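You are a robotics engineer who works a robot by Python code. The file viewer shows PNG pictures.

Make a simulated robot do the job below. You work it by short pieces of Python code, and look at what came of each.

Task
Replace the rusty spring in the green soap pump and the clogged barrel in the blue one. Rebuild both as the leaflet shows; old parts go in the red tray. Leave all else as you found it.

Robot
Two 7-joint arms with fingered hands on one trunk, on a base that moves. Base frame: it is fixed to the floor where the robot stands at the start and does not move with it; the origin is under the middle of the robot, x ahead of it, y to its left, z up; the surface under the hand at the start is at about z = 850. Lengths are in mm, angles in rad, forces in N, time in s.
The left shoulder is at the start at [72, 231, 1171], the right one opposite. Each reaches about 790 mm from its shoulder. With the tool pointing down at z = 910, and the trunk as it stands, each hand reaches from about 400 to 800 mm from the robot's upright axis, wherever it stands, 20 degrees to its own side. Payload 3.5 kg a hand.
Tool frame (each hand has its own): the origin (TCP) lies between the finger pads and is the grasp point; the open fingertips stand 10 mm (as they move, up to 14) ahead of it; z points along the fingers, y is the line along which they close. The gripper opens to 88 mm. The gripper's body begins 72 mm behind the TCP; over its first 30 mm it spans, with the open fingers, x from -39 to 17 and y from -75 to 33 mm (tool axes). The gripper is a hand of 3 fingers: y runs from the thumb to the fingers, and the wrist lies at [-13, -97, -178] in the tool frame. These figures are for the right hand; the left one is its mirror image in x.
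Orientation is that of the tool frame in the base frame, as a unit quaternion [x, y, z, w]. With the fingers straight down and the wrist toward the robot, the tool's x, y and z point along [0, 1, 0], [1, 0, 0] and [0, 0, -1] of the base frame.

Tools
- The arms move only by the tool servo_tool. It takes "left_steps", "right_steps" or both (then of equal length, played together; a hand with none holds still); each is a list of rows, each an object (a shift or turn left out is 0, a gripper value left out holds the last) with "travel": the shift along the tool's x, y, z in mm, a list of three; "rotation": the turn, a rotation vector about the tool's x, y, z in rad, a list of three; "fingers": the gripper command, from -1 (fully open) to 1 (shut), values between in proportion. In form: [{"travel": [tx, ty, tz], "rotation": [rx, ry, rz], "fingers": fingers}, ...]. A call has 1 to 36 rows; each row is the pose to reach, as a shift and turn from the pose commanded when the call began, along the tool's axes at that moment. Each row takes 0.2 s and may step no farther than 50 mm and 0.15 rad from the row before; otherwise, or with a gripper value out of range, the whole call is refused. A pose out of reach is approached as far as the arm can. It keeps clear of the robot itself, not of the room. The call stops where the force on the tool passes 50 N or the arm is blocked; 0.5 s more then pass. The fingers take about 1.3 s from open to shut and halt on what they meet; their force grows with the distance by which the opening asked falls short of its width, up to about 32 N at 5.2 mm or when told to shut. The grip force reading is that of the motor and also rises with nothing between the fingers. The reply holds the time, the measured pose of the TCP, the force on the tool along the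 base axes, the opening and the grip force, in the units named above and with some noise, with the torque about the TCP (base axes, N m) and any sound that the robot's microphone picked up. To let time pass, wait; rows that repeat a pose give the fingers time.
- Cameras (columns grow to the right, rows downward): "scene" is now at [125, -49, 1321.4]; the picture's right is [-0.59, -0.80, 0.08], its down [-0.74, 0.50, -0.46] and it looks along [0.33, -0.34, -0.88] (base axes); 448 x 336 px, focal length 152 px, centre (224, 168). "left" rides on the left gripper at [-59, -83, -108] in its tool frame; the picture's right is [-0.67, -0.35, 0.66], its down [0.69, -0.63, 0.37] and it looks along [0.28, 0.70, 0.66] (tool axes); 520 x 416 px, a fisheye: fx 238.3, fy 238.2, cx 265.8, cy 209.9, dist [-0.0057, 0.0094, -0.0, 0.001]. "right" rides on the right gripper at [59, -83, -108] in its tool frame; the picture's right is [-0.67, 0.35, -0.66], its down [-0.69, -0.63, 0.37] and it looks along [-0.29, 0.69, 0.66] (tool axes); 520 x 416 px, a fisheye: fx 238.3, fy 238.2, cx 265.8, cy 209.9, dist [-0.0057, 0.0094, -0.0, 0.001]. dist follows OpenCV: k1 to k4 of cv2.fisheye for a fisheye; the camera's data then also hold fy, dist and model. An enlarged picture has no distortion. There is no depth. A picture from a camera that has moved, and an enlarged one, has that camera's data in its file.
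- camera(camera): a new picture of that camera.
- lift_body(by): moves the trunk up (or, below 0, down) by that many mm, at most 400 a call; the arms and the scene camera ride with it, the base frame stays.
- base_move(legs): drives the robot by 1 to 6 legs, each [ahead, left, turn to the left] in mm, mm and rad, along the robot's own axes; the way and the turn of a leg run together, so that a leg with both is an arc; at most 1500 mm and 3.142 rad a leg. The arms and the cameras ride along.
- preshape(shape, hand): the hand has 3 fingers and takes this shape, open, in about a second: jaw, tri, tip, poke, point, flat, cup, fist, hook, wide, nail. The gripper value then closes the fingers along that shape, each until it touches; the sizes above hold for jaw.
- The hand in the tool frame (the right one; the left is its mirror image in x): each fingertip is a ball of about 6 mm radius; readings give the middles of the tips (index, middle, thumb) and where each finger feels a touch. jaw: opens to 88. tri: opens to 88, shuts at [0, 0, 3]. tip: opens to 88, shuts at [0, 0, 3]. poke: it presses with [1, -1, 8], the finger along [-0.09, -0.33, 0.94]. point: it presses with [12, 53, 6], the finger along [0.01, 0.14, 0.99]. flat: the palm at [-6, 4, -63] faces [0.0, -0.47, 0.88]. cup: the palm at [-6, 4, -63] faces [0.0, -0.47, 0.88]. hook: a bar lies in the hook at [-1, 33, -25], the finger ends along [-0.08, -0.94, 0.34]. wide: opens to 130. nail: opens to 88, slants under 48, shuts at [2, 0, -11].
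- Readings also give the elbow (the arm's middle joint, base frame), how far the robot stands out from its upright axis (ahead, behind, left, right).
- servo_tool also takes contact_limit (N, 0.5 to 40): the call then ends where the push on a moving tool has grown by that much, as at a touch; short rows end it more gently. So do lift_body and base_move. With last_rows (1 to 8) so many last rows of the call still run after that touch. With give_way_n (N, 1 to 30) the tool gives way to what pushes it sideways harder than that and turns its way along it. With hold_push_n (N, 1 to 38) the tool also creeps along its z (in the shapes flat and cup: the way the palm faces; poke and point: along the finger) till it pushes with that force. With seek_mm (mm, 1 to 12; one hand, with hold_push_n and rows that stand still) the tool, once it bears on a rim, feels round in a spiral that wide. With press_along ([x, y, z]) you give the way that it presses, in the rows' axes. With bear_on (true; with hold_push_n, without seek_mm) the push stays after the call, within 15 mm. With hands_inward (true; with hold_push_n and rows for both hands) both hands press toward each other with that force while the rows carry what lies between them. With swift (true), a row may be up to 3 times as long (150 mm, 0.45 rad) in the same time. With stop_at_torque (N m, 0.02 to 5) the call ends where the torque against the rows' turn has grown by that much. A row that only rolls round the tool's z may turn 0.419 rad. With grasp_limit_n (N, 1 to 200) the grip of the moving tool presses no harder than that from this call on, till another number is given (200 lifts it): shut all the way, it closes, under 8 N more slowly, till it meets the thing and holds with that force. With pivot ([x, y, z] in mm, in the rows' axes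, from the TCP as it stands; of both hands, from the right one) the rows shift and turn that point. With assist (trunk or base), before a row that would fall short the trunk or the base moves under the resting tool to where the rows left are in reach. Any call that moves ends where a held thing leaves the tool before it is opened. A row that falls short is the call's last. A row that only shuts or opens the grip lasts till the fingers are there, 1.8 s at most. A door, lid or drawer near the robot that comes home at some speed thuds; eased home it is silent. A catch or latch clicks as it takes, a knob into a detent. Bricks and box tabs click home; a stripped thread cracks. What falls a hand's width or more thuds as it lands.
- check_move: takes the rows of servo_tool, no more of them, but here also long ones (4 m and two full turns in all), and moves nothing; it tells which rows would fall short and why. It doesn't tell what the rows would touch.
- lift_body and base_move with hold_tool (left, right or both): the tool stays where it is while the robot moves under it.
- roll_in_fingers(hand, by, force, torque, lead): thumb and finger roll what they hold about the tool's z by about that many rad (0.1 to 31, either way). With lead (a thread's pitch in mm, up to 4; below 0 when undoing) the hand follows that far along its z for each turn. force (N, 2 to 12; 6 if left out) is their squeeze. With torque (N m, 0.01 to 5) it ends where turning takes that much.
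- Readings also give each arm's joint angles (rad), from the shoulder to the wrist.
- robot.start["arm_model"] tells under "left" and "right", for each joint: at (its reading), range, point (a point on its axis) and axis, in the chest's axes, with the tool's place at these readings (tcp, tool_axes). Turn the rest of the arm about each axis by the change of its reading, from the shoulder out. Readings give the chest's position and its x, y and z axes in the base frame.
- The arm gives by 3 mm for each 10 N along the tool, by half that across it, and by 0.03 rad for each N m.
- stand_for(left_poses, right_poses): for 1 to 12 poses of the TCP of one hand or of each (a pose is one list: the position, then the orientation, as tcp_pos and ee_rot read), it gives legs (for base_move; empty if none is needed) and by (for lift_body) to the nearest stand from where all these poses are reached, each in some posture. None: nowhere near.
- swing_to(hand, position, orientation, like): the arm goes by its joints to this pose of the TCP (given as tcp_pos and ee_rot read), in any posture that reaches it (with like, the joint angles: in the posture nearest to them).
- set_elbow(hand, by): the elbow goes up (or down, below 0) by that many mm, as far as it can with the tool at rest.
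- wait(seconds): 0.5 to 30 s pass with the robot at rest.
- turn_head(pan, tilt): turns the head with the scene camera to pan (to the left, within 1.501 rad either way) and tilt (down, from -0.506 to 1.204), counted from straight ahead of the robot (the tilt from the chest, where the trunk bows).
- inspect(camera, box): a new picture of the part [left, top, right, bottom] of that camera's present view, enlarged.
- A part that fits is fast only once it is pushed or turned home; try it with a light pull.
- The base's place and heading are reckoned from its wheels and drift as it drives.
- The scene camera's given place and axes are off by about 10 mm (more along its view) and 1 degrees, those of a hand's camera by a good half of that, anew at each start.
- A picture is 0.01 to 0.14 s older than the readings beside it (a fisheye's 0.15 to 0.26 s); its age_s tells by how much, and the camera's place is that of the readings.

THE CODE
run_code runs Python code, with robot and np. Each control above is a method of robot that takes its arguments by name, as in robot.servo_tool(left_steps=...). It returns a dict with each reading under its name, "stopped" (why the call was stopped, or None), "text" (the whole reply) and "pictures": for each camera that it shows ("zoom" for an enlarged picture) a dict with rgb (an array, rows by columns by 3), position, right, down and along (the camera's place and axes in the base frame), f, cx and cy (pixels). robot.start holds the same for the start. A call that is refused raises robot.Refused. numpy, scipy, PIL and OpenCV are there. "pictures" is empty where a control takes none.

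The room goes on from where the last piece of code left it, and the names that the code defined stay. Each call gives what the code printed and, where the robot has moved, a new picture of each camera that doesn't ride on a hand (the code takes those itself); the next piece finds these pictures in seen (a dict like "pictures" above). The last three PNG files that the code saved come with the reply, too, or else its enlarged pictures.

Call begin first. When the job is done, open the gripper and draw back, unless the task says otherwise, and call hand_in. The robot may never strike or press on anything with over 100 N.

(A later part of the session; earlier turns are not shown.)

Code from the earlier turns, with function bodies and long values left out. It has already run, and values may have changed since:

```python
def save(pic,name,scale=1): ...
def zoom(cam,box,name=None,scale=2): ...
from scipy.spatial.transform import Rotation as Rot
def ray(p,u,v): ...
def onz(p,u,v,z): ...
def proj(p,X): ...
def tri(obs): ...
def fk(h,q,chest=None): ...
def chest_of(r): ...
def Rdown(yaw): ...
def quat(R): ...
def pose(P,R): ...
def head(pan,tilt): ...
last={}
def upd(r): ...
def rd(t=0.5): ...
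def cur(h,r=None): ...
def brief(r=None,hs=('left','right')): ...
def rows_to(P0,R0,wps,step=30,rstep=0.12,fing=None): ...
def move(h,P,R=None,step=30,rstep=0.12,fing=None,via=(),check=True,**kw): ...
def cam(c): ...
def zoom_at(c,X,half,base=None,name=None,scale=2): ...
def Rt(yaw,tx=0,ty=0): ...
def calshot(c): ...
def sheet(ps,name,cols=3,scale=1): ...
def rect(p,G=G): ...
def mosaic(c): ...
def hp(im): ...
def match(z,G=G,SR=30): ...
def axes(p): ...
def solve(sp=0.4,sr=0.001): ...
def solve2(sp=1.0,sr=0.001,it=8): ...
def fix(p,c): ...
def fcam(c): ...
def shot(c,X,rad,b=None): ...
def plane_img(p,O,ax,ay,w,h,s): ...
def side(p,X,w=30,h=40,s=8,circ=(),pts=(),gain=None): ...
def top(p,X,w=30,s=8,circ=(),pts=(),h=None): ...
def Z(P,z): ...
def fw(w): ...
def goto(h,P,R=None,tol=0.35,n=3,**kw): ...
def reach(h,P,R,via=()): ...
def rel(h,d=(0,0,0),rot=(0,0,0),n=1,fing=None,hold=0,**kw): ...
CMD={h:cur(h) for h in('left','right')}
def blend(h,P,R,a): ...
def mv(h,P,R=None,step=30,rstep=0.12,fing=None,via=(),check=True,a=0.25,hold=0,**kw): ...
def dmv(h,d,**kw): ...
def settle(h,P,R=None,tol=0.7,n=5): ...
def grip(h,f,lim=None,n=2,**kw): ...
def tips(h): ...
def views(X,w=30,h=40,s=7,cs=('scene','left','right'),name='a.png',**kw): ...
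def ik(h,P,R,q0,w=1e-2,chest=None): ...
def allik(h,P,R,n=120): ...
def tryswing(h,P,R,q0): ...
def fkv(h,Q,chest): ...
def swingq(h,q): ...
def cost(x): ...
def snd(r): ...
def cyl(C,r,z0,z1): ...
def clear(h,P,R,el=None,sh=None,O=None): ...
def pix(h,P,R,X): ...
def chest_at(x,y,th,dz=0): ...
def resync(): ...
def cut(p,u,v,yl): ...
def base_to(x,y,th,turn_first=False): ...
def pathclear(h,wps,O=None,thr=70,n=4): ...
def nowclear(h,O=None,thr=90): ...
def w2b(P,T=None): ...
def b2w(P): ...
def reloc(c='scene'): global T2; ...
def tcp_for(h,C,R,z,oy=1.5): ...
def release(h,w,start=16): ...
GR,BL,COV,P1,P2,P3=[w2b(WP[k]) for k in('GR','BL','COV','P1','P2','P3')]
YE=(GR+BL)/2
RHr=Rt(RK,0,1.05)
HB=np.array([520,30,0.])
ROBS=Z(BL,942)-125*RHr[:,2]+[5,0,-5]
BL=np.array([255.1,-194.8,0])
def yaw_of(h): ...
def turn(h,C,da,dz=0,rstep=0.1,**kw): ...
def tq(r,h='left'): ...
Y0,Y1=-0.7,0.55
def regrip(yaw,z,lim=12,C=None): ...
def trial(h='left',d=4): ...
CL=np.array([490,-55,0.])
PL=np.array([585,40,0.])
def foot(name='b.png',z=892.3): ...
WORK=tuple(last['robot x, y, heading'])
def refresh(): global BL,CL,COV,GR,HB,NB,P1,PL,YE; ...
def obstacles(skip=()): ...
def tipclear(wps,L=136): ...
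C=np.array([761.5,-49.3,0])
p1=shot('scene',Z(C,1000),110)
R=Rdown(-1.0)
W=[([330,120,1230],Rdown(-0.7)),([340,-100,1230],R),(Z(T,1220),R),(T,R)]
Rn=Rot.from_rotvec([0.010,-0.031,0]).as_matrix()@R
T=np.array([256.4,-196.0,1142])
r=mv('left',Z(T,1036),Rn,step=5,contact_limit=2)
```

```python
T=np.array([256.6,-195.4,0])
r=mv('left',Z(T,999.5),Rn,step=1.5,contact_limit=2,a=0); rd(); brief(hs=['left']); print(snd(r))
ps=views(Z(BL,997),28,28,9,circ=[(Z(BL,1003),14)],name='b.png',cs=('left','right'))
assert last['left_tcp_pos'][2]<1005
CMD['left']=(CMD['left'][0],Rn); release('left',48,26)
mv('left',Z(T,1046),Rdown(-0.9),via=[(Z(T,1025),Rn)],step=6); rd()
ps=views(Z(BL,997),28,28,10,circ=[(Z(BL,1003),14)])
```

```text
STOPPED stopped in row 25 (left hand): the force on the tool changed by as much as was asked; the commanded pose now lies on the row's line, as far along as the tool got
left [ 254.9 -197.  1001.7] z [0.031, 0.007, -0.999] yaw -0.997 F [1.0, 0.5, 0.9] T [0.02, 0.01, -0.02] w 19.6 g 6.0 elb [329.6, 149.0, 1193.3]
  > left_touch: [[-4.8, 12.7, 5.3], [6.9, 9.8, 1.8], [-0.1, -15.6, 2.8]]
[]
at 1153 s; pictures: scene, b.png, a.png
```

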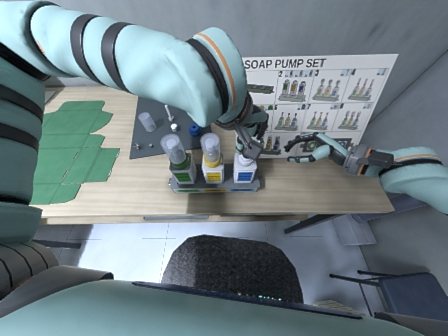

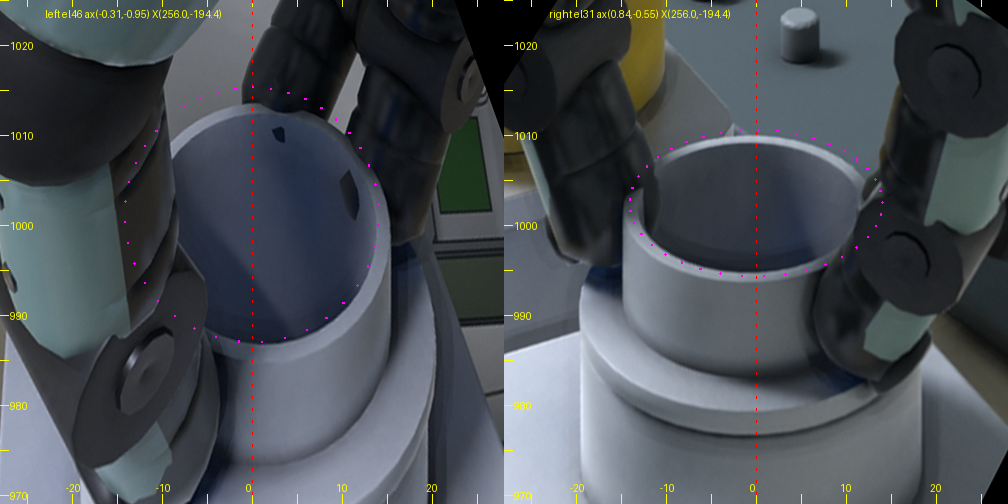

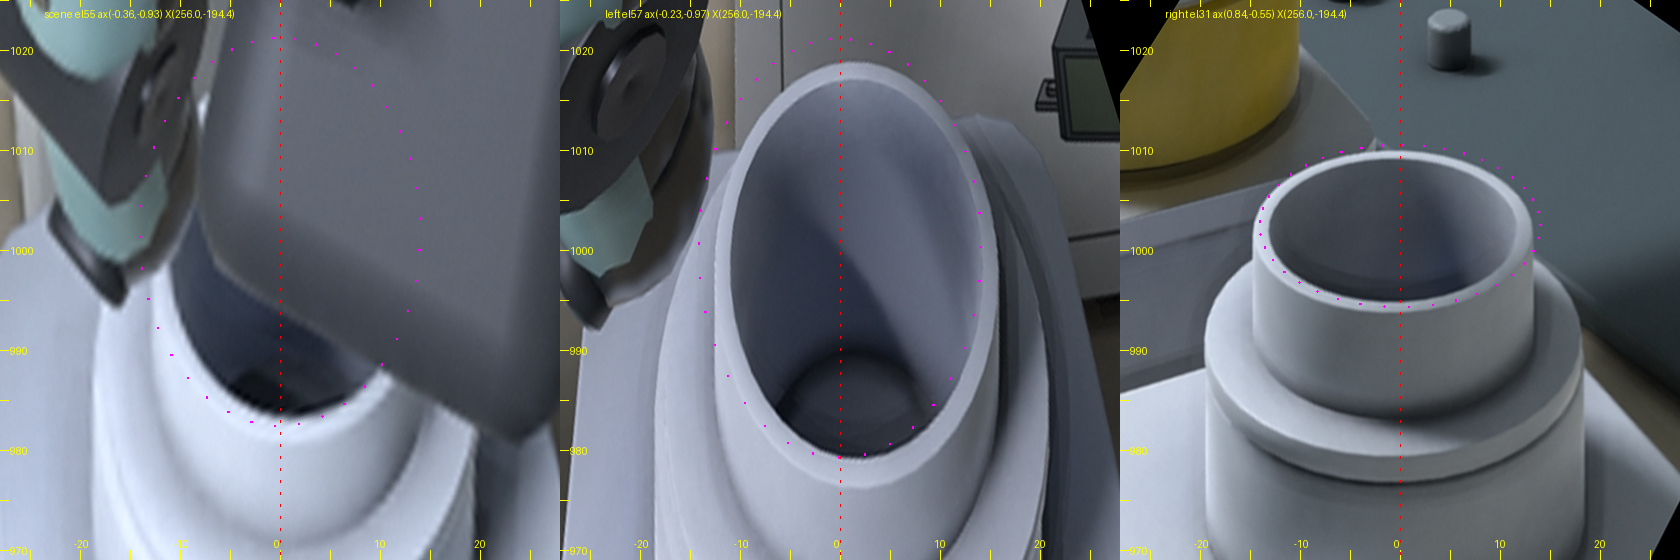

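```python
print(GR,BL,YE,COV,P1,HB,CL,PL)
print(brief())
```

```text
[279.21 -21.78   0.  ] [ 256.03 -194.41    0.  ] [ 267.62 -108.09    0.  ] [545.3  132.07   0.  ] [443.28 169.34   0.  ] [519.86  30.7    0.  ] [492.44 -50.3    0.  ] [581.3   47.31   0.  ]
left [ 256.9 -196.4 1046.2] z [0.004, 0.001, -1.0] yaw -0.898 F [-0.1, 0.8, 1.1] T [-0.01, 0.01, 0.01] w 46.9 g 0.1 elb [324.1, 149.7, 1233.5]
right [ 244.1 -302.9 1000.9] z [0.12, 0.862, -0.493] yaw -0.134 F [0.0, 0.3, -0.7] T [-0.01, 0.02, 0.02] w 20.8 g 0.1 elb [-97.4, -630.2, 1073.8]
None
at 1153 s; pictures: none, as the robot has not moved
```

```python
mv('left',Z(cur('left')[0],1125),Rdown(-0.9))
ps=views(Z(BL,990),32,35,8,cs=('scene','right'),name='a.png',circ=[(Z(BL,1003),12.25)])
mv('left',Z(PL,1030),Rdown(-0.9),via=[([390,-70,1125],Rdown(-0.9)),(Z(PL,1090),Rdown(-0.9))],fing=fw(30))
brief(hs=('left',))
ps=views(Z(PL,895),30,50,6,cs=('scene','left'),name='b.png',circ=[(Z(PL,857),10.75),(Z(PL,929),5.5)])
```

```text
left [ 583.1   49.6 1035.6] z [0.001, -0.004, -1.0] yaw -0.898 F [-0.4, 0.0, 0.3] T [-0.01, 0.0, -0.01] w 30.5 g 0.3 elb [291.7, 281.6, 1151.1]
at 1159 s; pictures: scene, a.png, b.png
```

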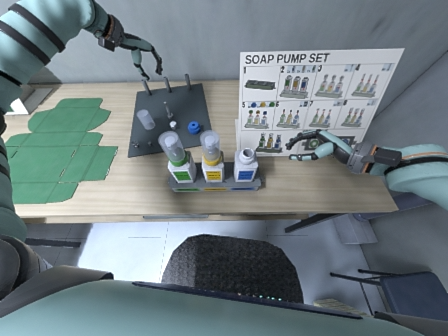

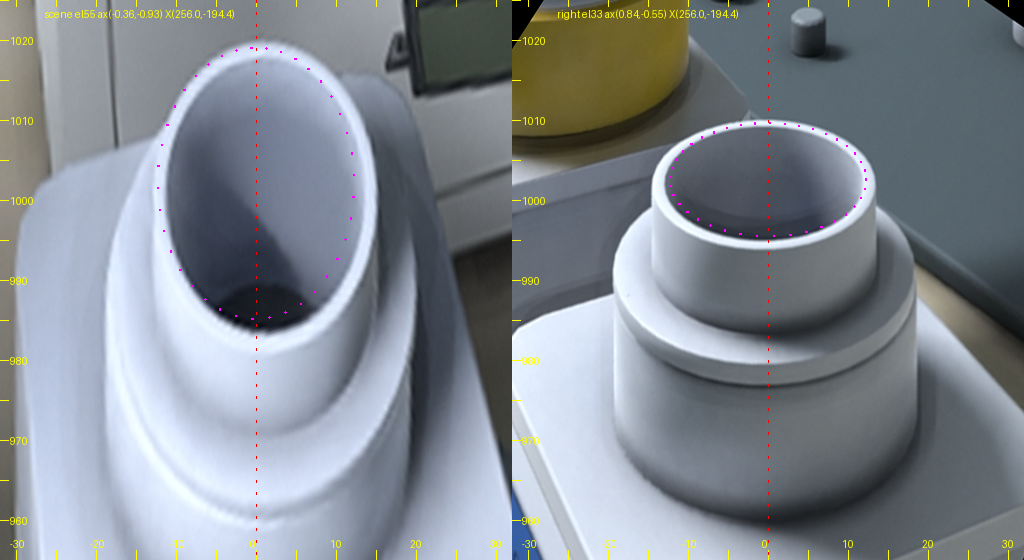

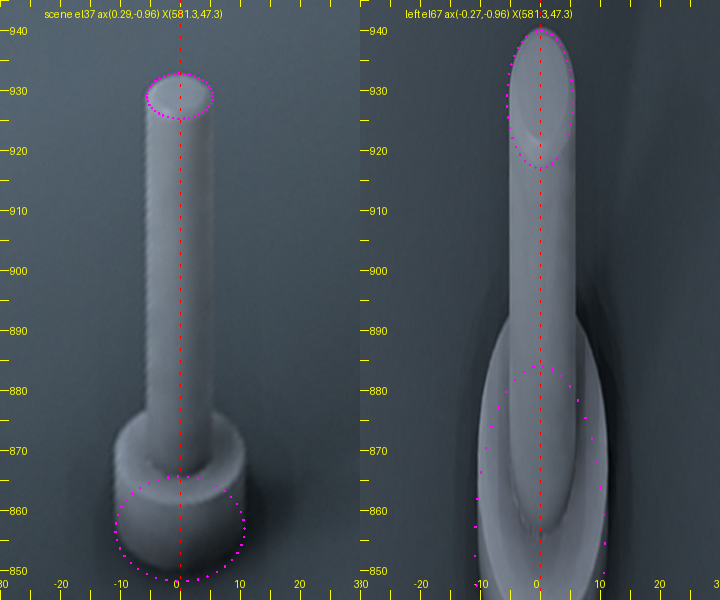

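```python
R=Rdown(-0.9)
P=tcp_for('left',PL,R,945,oy=0.5)
mv('left',P,R,step=20); print(settle('left',P,R))
print(tips('left'))
ps=views(Z(PL,930),35,35,7,cs=('scene','left'),name='b.png',circ=[(Z(PL,929),5.5)],pts=list(tips('left')))
print([l for l in last['text'].split('\n') if 'tip' in l.lower()])
```

```text
[-1.43 -0.9   0.4 ]
[[589.03  26.22 942.03]
 [598.67  35.95 942.57]
 [566.47  61.94 943.39]]
['left_fingertips: [[-4.4, 21.0, 3.4], [9.2, 19.4, 2.8], [0.2, -21.0, 2.0]]', 'right_fingertips: [[5.4, 16.5, 2.5], [-8.7, 15.5, 2.8], [0.0, -17.2, 2.0]]']
at 1165 s; pictures: scene, b.png
```

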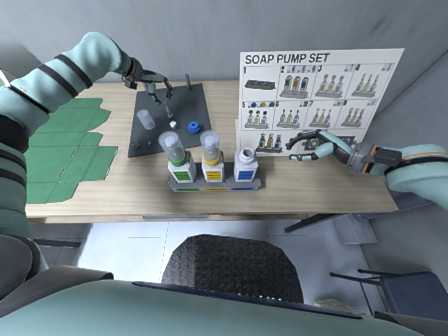

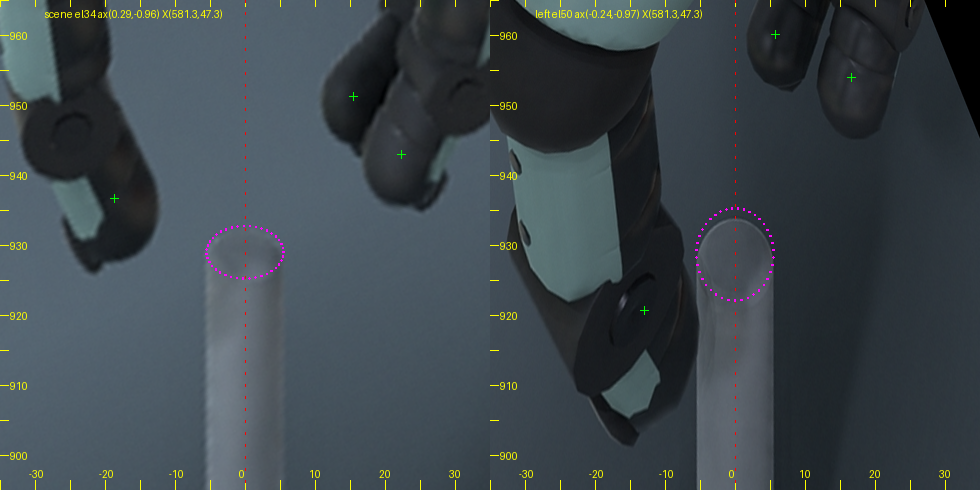

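```python
P=tcp_for('left',PL,R,922,oy=0.5)
mv('left',P,R,step=8,fing=fw(26)); print(settle('left',P,R,n=6))
T=tips('left'); print(T, (T[0]+T[1])/4+T[2]/2, PL)
ps=views(Z(PL,905),35,55,6,cs=('scene','left'),name='b.png',circ=[(Z(PL,929),5.5)],pts=list(tips('left')))
```

```text
[-0.33  0.   -0.5 ]
[[588.77  28.48 918.9 ]
 [599.76  36.82 918.7 ]
 [568.86  61.45 919.4 ]] [581.57  47.05 919.1 ] [581.3   47.31   0.  ]
at 1170 s; pictures: scene, b.png
```

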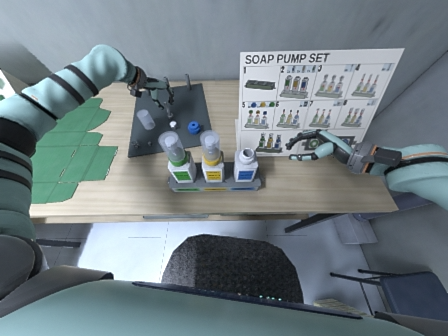

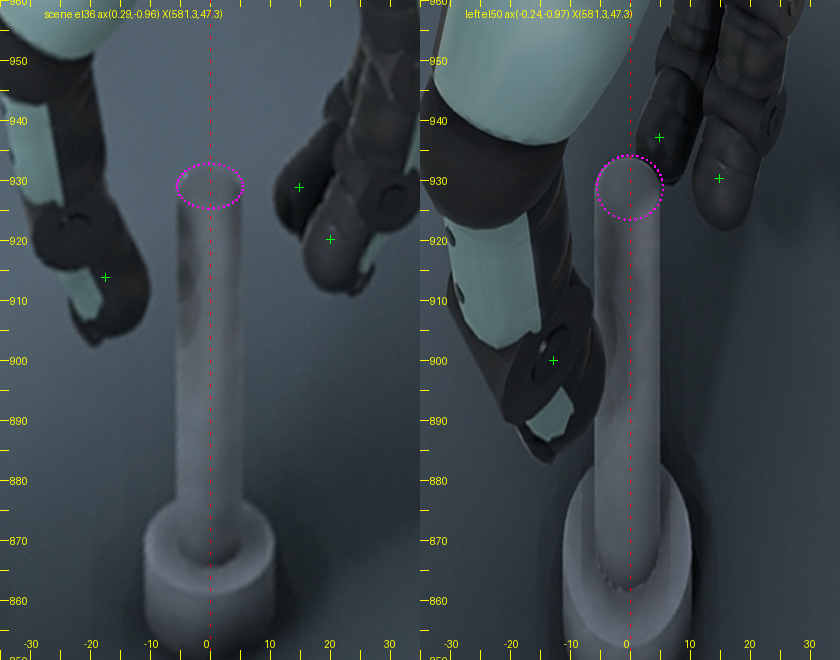

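```python
r=grip('left',1,lim=5.5); brief(hs=('left',)); print(tips('left'))
ps=views(Z(PL,900),35,55,6,cs=('scene','left'),name='a.png',circ=[(Z(PL,929),5.5),(Z(PL,857),10.75)],pts=list(tips('left')))
dmv('left',[0,0,25],step=6); rd(0.6); brief(hs=('left',))
ps=views(Z(PL,925),35,55,6,cs=('scene','left'),name='b.png',circ=[(Z(PL,954),5.5),(Z(PL,882),10.75)],pts=list(tips('left')))
```

```text
left [580.6  46.4 921.5] z [0.003, -0.001, -1.0] yaw -0.900 F [-0.5, -0.5, 0.8] T [-0.01, -0.01, 0.0] w 0.9 g 4.1 elb [284.2, 282.2, 1099.5]
  > left_touch: [-, [7.6, 5.4, 3.3], [1.0, -4.5, 2.2]]
[[576.32  43.76 919.39]
 [593.05  44.39 917.43]
 [574.79  53.4  919.68]]
left [580.2  46.8 944.8] z [0.003, -0.001, -1.0] yaw -0.900 F [0.0, 0.3, 0.0] T [-0.03, 0.01, 0.02] w 0.9 g 5.2 elb [283.1, 284.1, 1110.0]
  > left_touch: [-, [7.4, 4.7, 2.8], [0.9, -4.4, 2.8]]
at 1174 s; pictures: scene, a.png, b.png
```

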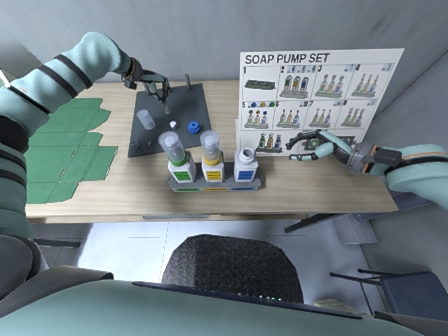

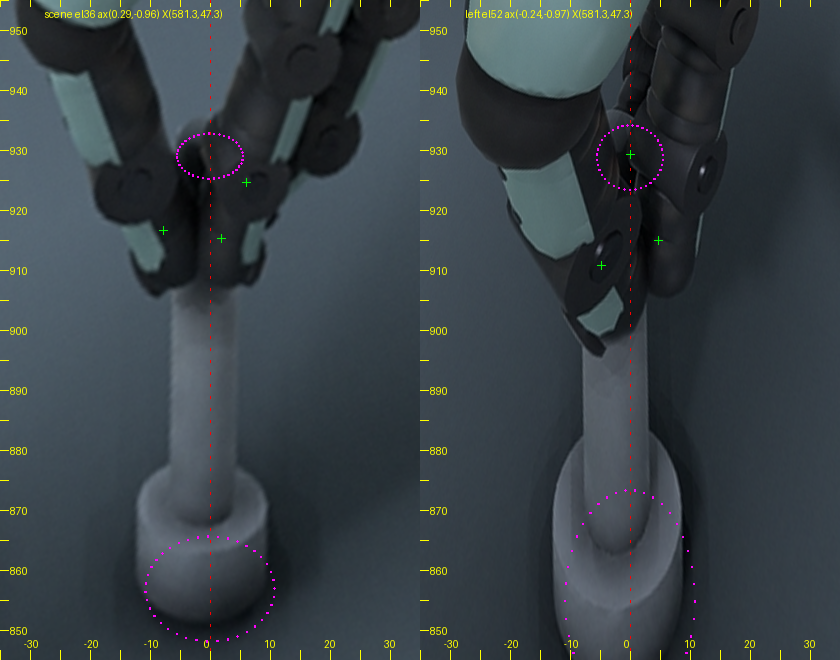

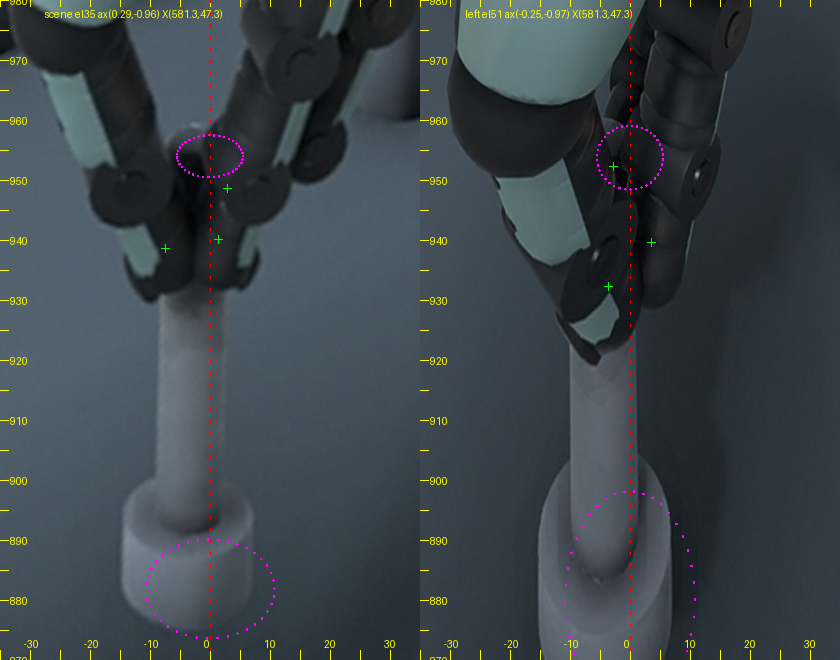

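```python
R=Rdown(-0.9)
mv('left',[390,-70,1125],R,via=[(Z(PL,1060),R)],step=22)
BA=np.array([255.4,-195.2,0])
P=Z(BA,1085)-4.15*R[:,0]
mv('left',P,R,via=[(Z(P,1120),R)],step=20); print(settle('left',P,R)); brief(hs=('left',))
ps=views(Z(BA,1035),28,60,7,name='a.png',circ=[(Z(BA,1003),12.25)])
```

```text
[-1.05 -0.32  0.5 ]
left [ 251.1 -198.1 1085.5] z [0.0, 0.0, -1.0] yaw -0.900 F [0.7, 0.5, 0.6] T [0.01, 0.0, -0.01] w 0.7 g 5.8 elb [312.9, 148.7, 1260.7]
  > left_touch: [-, [8.7, 4.3, 2.9], [1.3, -4.5, 2.0]]
at 1186 s; pictures: scene, a.png
```

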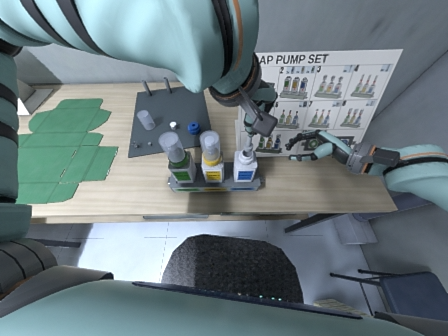

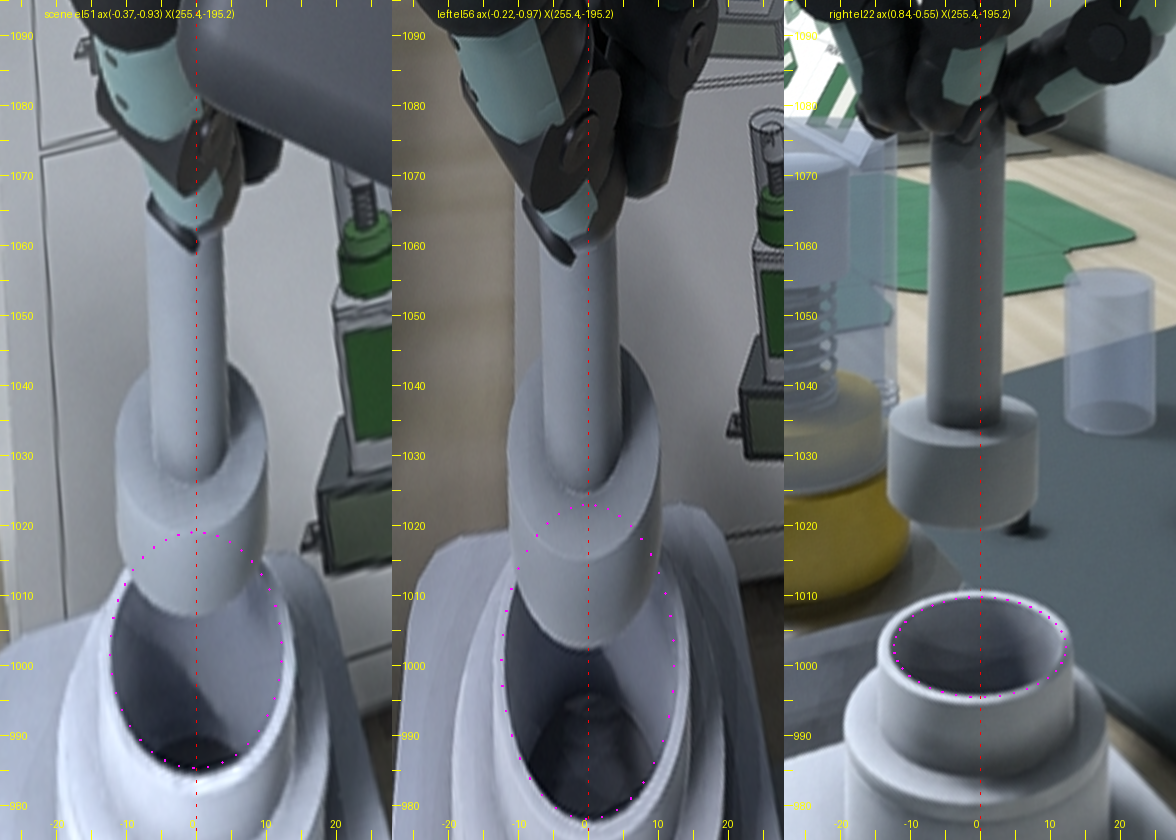

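```python
P=np.array([252.5,-199.9,1069])
mv('left',P,R,step=6); print(settle('left',P,R,tol=0.6,n=6)); brief(hs=('left',))
ps=views(Z(BA,1015),24,35,9,name='a.png',circ=[(Z(BA,1003),12.25)])
```

```text
[ 0.3 -0.2 -0.2]
left [ 252.8 -200.1 1068.8] z [0.0, 0.0, -1.0] yaw -0.900 F [0.0, 0.4, -0.2] T [0.01, -0.02, 0.02] w 0.7 g 5.5 elb [318.2, 146.9, 1251.8]
  > left_touch: [-, [8.1, 4.0, 3.6], [1.1, -5.0, 2.3]]
at 1189 s; pictures: scene, a.png
```

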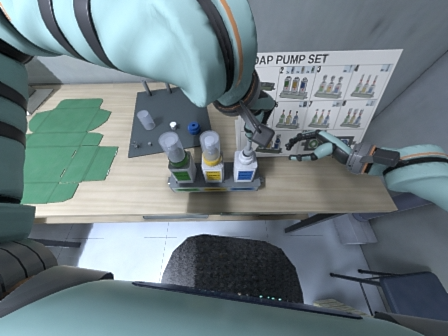

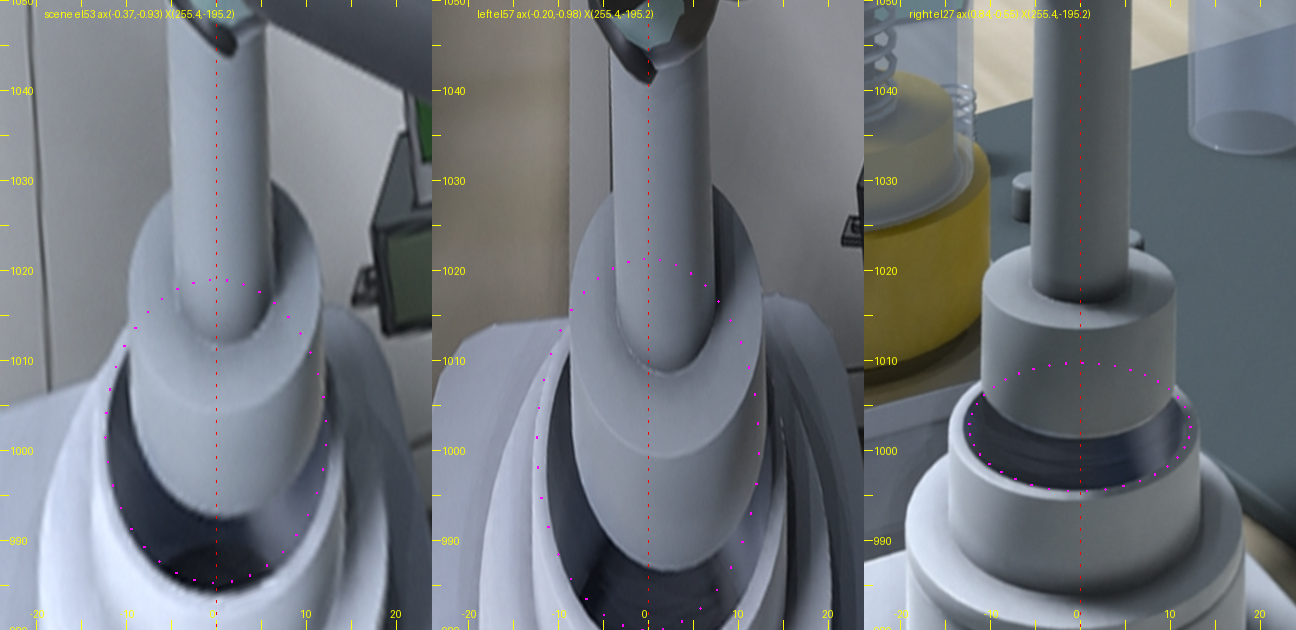

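```python
P=np.array([252.8,-199.1,1068])
mv('left',P,R,step=6,a=0); print(settle('left',P,R,tol=0.6,n=4))
r=mv('left',Z(P,1052),R,step=1.5,a=0,contact_limit=3); rd(0.5); brief(hs=('left',))
ps=views(Z(BA,1015),24,35,9,name='a.png',circ=[(Z(BA,1003),12.25)])
if not r['stopped']:
    r=mv('left',Z(P,1030),R,step=1.2,a=0,contact_limit=3); rd(0.5); brief(hs=('left',))
    ps=views(Z(BA,1015),24,35,9,name='b.png',circ=[(Z(BA,1003),12.25)])
```

```text
[-0.2 -0.1 -0.2]
left [ 251.8 -199.  1052.5] z [0.0, 0.0, -1.0] yaw -0.898 F [0.9, 0.1, -1.0] T [0.0, 0.01, 0.0] w 0.1 g 5.6 elb [321.8, 146.1, 1242.7]
  > left_touch: [-, [8.8, 3.3, 2.7], [0.7, -4.7, 3.0]]
STOPPED stopped in row 17 (left hand): the force on the tool changed by as much as was asked; the commanded pose now lies on the row's line, as far along as the tool got
left [ 252.5 -197.1 1035.7] z [0.0, 0.0, -1.0] yaw -0.898 F [-0.2, -0.8, 1.0] T [-0.01, 0.0, 0.0] w 0.1 g 5.6 elb [326.7, 145.1, 1228.4]
  > left_touch: [-, [8.4, 4.1, 3.6], [1.2, -4.2, 2.6]]
at 1200 s; pictures: scene, a.png, b.png
```

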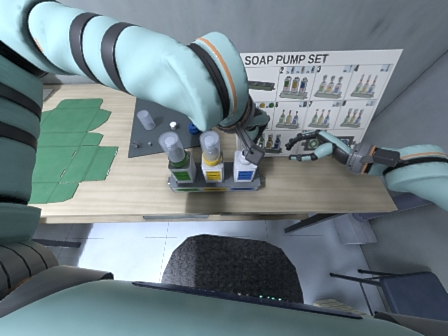

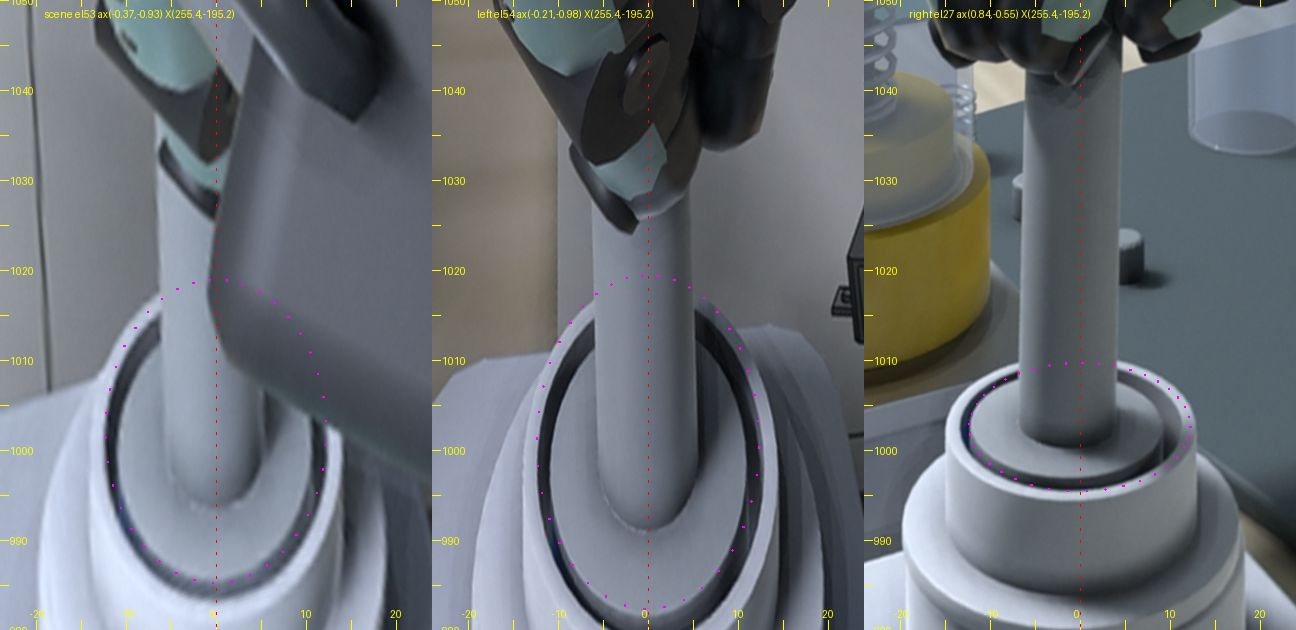

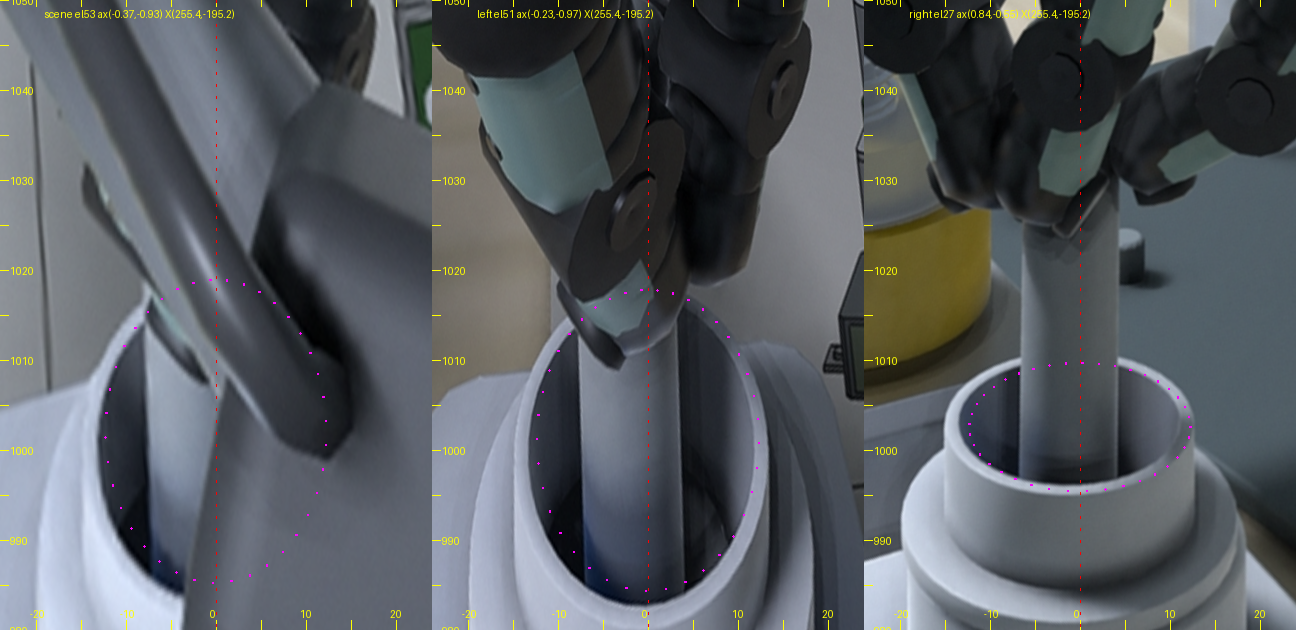

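```python
CMD['left']=(cur('left')[0],R)
release('left',34,4); brief(hs=('left',))
dmv('left',[0,0,50],step=8,a=0); 
mv('left',[300,-170,1125],R)
ps=views(Z(BA,1015),28,45,8,cs=('scene','left','right'),name='a.png',circ=[(Z(BA,1003),12.25),(Z(BA,1045),5.5)])
```

```text
left [ 252.6 -197.1 1035.4] z [0.0, 0.0, -1.0] yaw -0.898 F [-0.5, 0.7, 0.1] T [-0.02, -0.04, -0.02] w 31.6 g 0.1 elb [326.7, 145.1, 1228.4]
at 1207 s; pictures: scene, a.png
```

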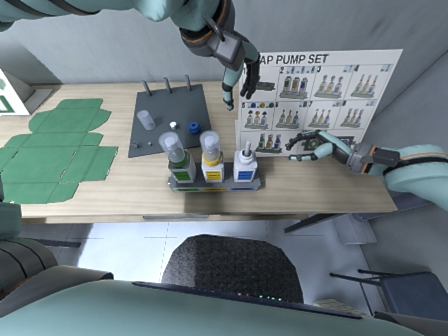

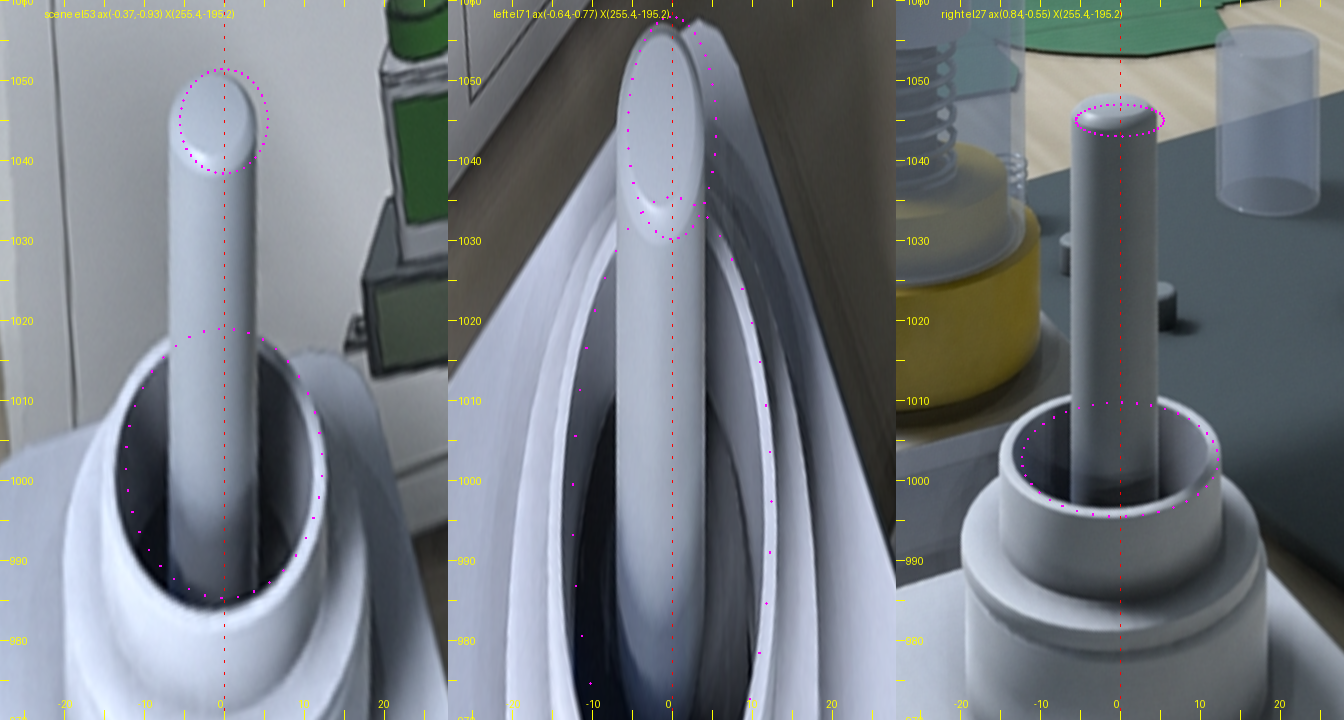

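```python
R=Rdown(-0.9)
mv('left',Z(CL,960),R,via=[([390,-70,1125],R),(Z(CL,1060),R)],fing=fw(64))
brief(hs=('left',))
ps=views(Z(CL,875),35,40,7,cs=('scene','left'),name='b.png',circ=[(Z(CL,857),23.5),(Z(CL,878),23.5),(Z(CL,889),18),(Z(CL,889),6.5)])
print(Y0,Y1)
```

```text
left [494.3 -49.2 961.2] z [-0.002, -0.001, -1.0] yaw -0.900 F [0.7, -0.2, -0.2] T [0.0, 0.0, 0.01] w 66.1 g 0.0 elb [289.8, 277.6, 1134.5]
-0.7 0.55
at 1211 s; pictures: scene, b.png
```

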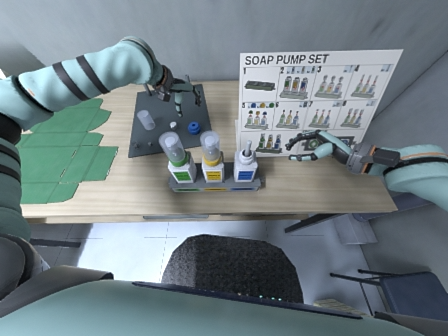

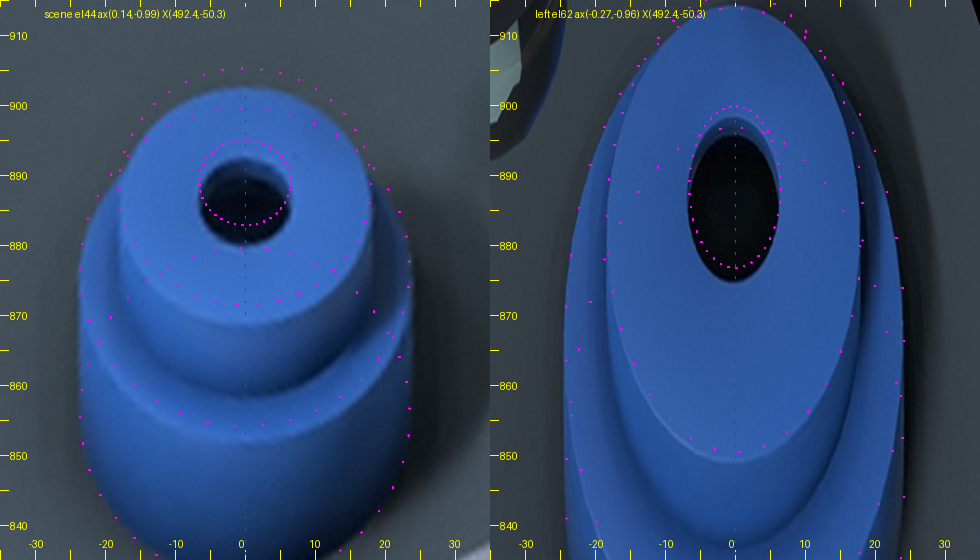

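```python
P=tcp_for('left',CL,R,873,oy=1.0)
mv('left',Z(P,900),R,step=20); print(settle('left',Z(P,900),R))
mv('left',P,R,step=6,a=0); print(settle('left',P,R)); brief(hs=('left',))
r=grip('left',1,lim=9); brief(hs=('left',)); print(tips('left'))
dmv('left',[0,0,25],step=6); rd(0.6); brief(hs=('left',))
ps=views(Z(CL,900),40,40,6,cs=('scene','left'),name='b.png',circ=[(Z(CL,911.5),18),(Z(CL,911.5),6.5)],pts=list(tips('left')))
```

```text
[-0.38 -0.2  -1.1 ]
[-0.08 -0.3  -0.1 ]
left [492.2 -52.  872.9] z [0.0, 0.0, -1.0] yaw -0.898 F [0.5, 0.3, 0.1] T [0.02, -0.03, -0.01] w 66.1 g 0.2 elb [287.2, 277.2, 1087.6]
left [492.2 -51.9 872.8] z [0.0, 0.0, -1.0] yaw -0.898 F [0.2, -0.7, 0.0] T [0.02, -0.03, 0.01] w 39.8 g 9.1 elb [287.2, 277.2, 1087.6]
  > left_touch: [[-3.5, 21.7, 3.3], [8.8, 18.9, 3.0], [0.9, -23.3, 2.6]]
[[504.1  -75.02 869.9 ]
 [514.66 -64.69 869.2 ]
 [473.84 -28.68 870.9 ]]
left [492.1 -52.7 895.8] z [-0.002, -0.001, -1.0] yaw -0.898 F [-0.3, -0.5, 0.6] T [0.0, 0.01, 0.01] w 38.0 g 9.0 elb [285.3, 274.0, 1098.0]
  > left_touch: [[-4.2, 20.7, 3.1], [8.7, 20.4, 3.3], [1.4, -25.2, 1.8]]
at 1222 s; pictures: scene, b.png
```

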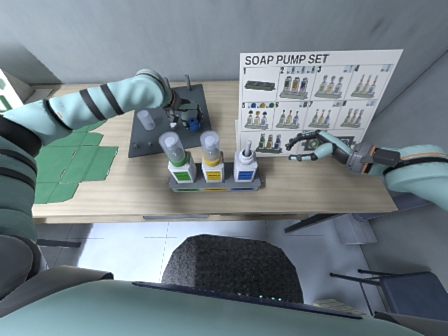

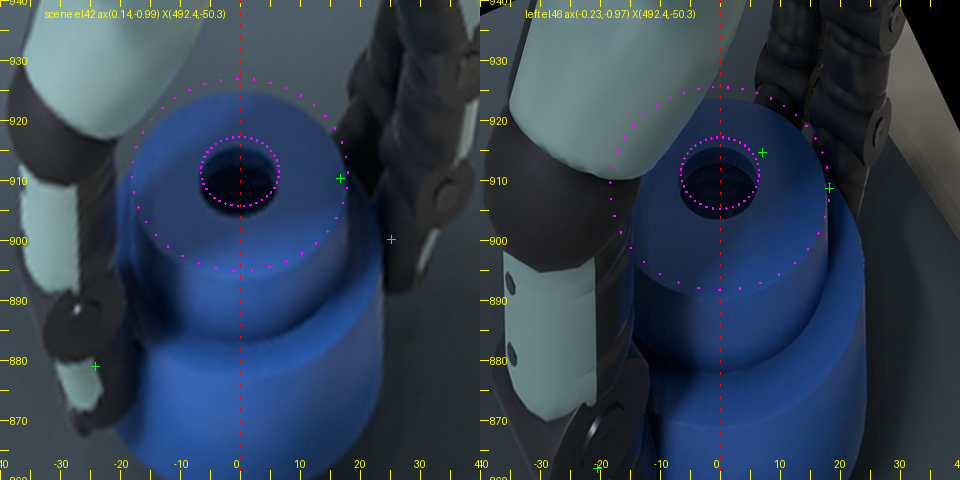

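```python
ST=np.array([255.5,-193.8,0])
mv('left',[390,-70,1125],R,via=[(Z(CL,1050),R)],step=25)
P=Z(ST,1072)-np.array([0.3,2.4,0])
mv('left',P,R,via=[(Z(P,1115),R)],step=20); print(settle('left',P,R)); brief(hs=('left',))
ps=views(Z(ST,1055),32,45,7,name='a.png',circ=[(Z(ST,1045.5),5.5),(Z(ST,1086),6.5),(Z(ST,1056),23.5)])
```

```text
[0.1 0.4 0.2]
left [ 255.3 -195.8 1072.2] z [-0.002, -0.001, -1.0] yaw -0.898 F [-0.1, -0.1, -0.1] T [-0.01, 0.03, 0.02] w 38.0 g 8.8 elb [315.1, 155.4, 1255.6]
  > left_touch: [[-3.8, 20.8, 2.9], [8.1, 19.3, 2.8], [1.3, -25.0, 2.6]]
at 1230 s; pictures: scene, a.png
```

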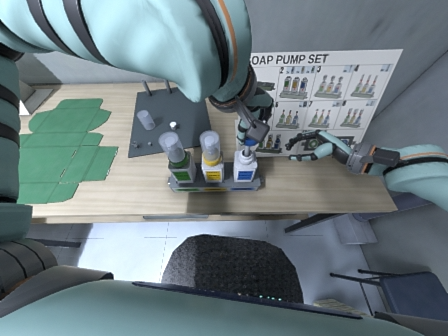

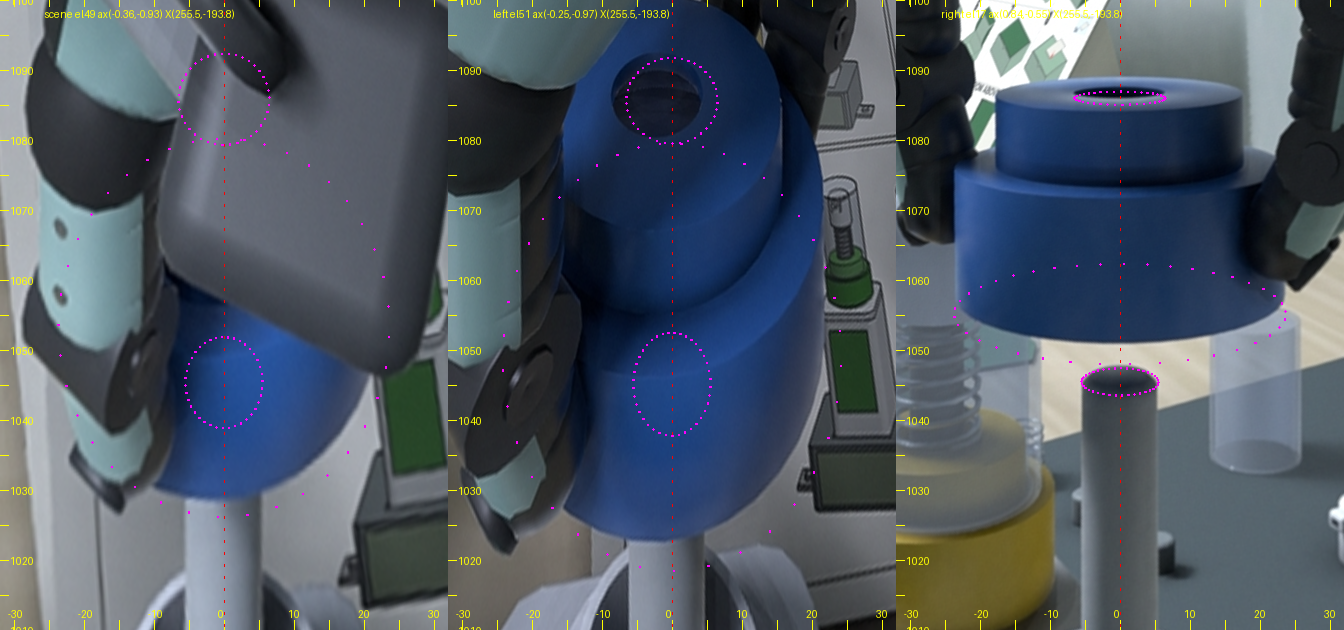

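```python
P=np.array([254.7,-196.9,1038.5])
mv('left',Z(P,1065),R,step=4,a=0); r=mv('left',P,R,step=3,a=0,contact_limit=3); print(settle('left',P,R,tol=0.6)); brief(hs=('left',))
ps=views(Z(ST,1035),32,40,7,cs=('left','right'),name='a.png',circ=[(Z(ST,1045.5),5.5)])
```

```text
[ 0.  -0.5 -0.2]
left [ 254.7 -197.4 1038.3] z [-0.001, 0.002, -1.0] yaw -0.906 F [0.2, -0.7, 0.6] T [-0.01, 0.02, -0.01] w 37.6 g 9.2 elb [321.7, 145.2, 1234.6]
  > left_touch: [[-3.8, 20.2, 3.1], [9.0, 19.8, 3.0], [0.5, -24.1, 1.6]]
at 1236 s; pictures: scene, a.png
```

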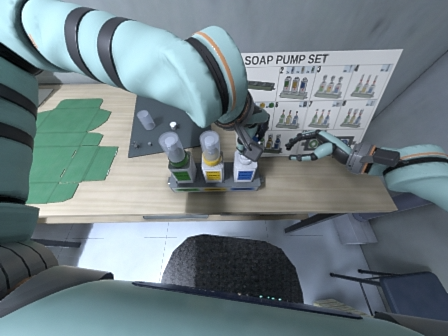

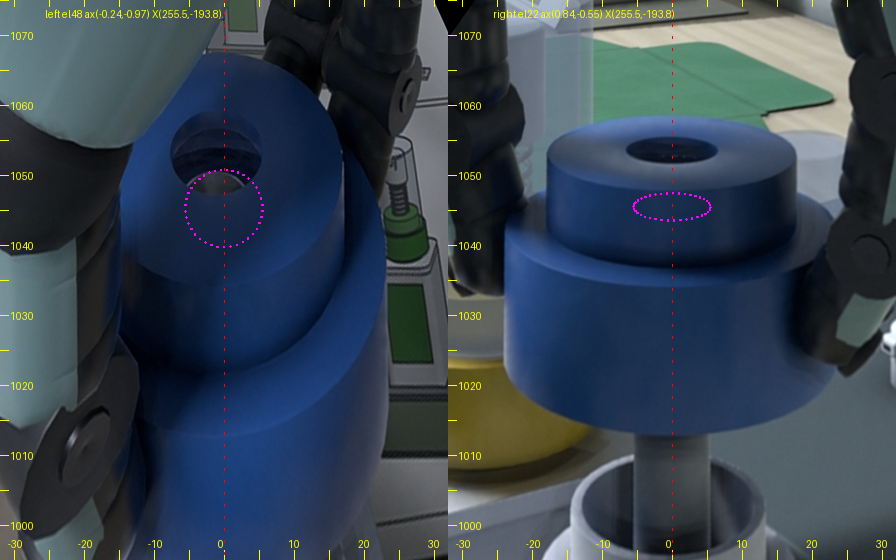

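```python
r=mv('left',Z(P,1020),R,step=1.2,a=0,contact_limit=3); rd(0.5); brief(hs=('left',))
ps=views(Z(ST,1020),32,40,7,cs=('left','right'),name='a.png',circ=[(Z(ST,1045.5),5.5)])
if not r['stopped']:
    r=mv('left',Z(P,996),R,step=1.0,a=0,contact_limit=3); rd(0.5); brief(hs=('left',))
    ps=views(Z(ST,1000),32,45,7,cs=('left','right'),name='b.png',circ=[(Z(ST,1045.5),5.5)])
```

```text
left [ 253.6 -194.9 1019.4] z [-0.001, 0.002, -1.0] yaw -0.906 F [-0.1, -0.5, -0.1] T [-0.02, -0.01, 0.02] w 37.6 g 9.1 elb [326.8, 147.5, 1217.9]
  > left_touch: [[-4.5, 20.4, 3.3], [9.8, 20.3, 2.9], [0.7, -24.7, 1.7]]
STOPPED stopped in row 21 (left hand): the force on the tool changed by as much as was asked; the commanded pose now lies on the row's line, as far along as the tool got
left [ 253.9 -197.4 1002.1] z [0.002, 0.001, -1.0] yaw -0.909 F [0.9, -1.1, 0.3] T [-0.06, -0.02, -0.04] w 37.9 g 8.9 elb [328.9, 143.3, 1203.7]
  > left_touch: [[-2.8, 20.1, 2.5], [7.4, 19.9, 2.6], [1.1, -24.9, 1.8]]
at 1245 s; pictures: scene, a.png, b.png
```

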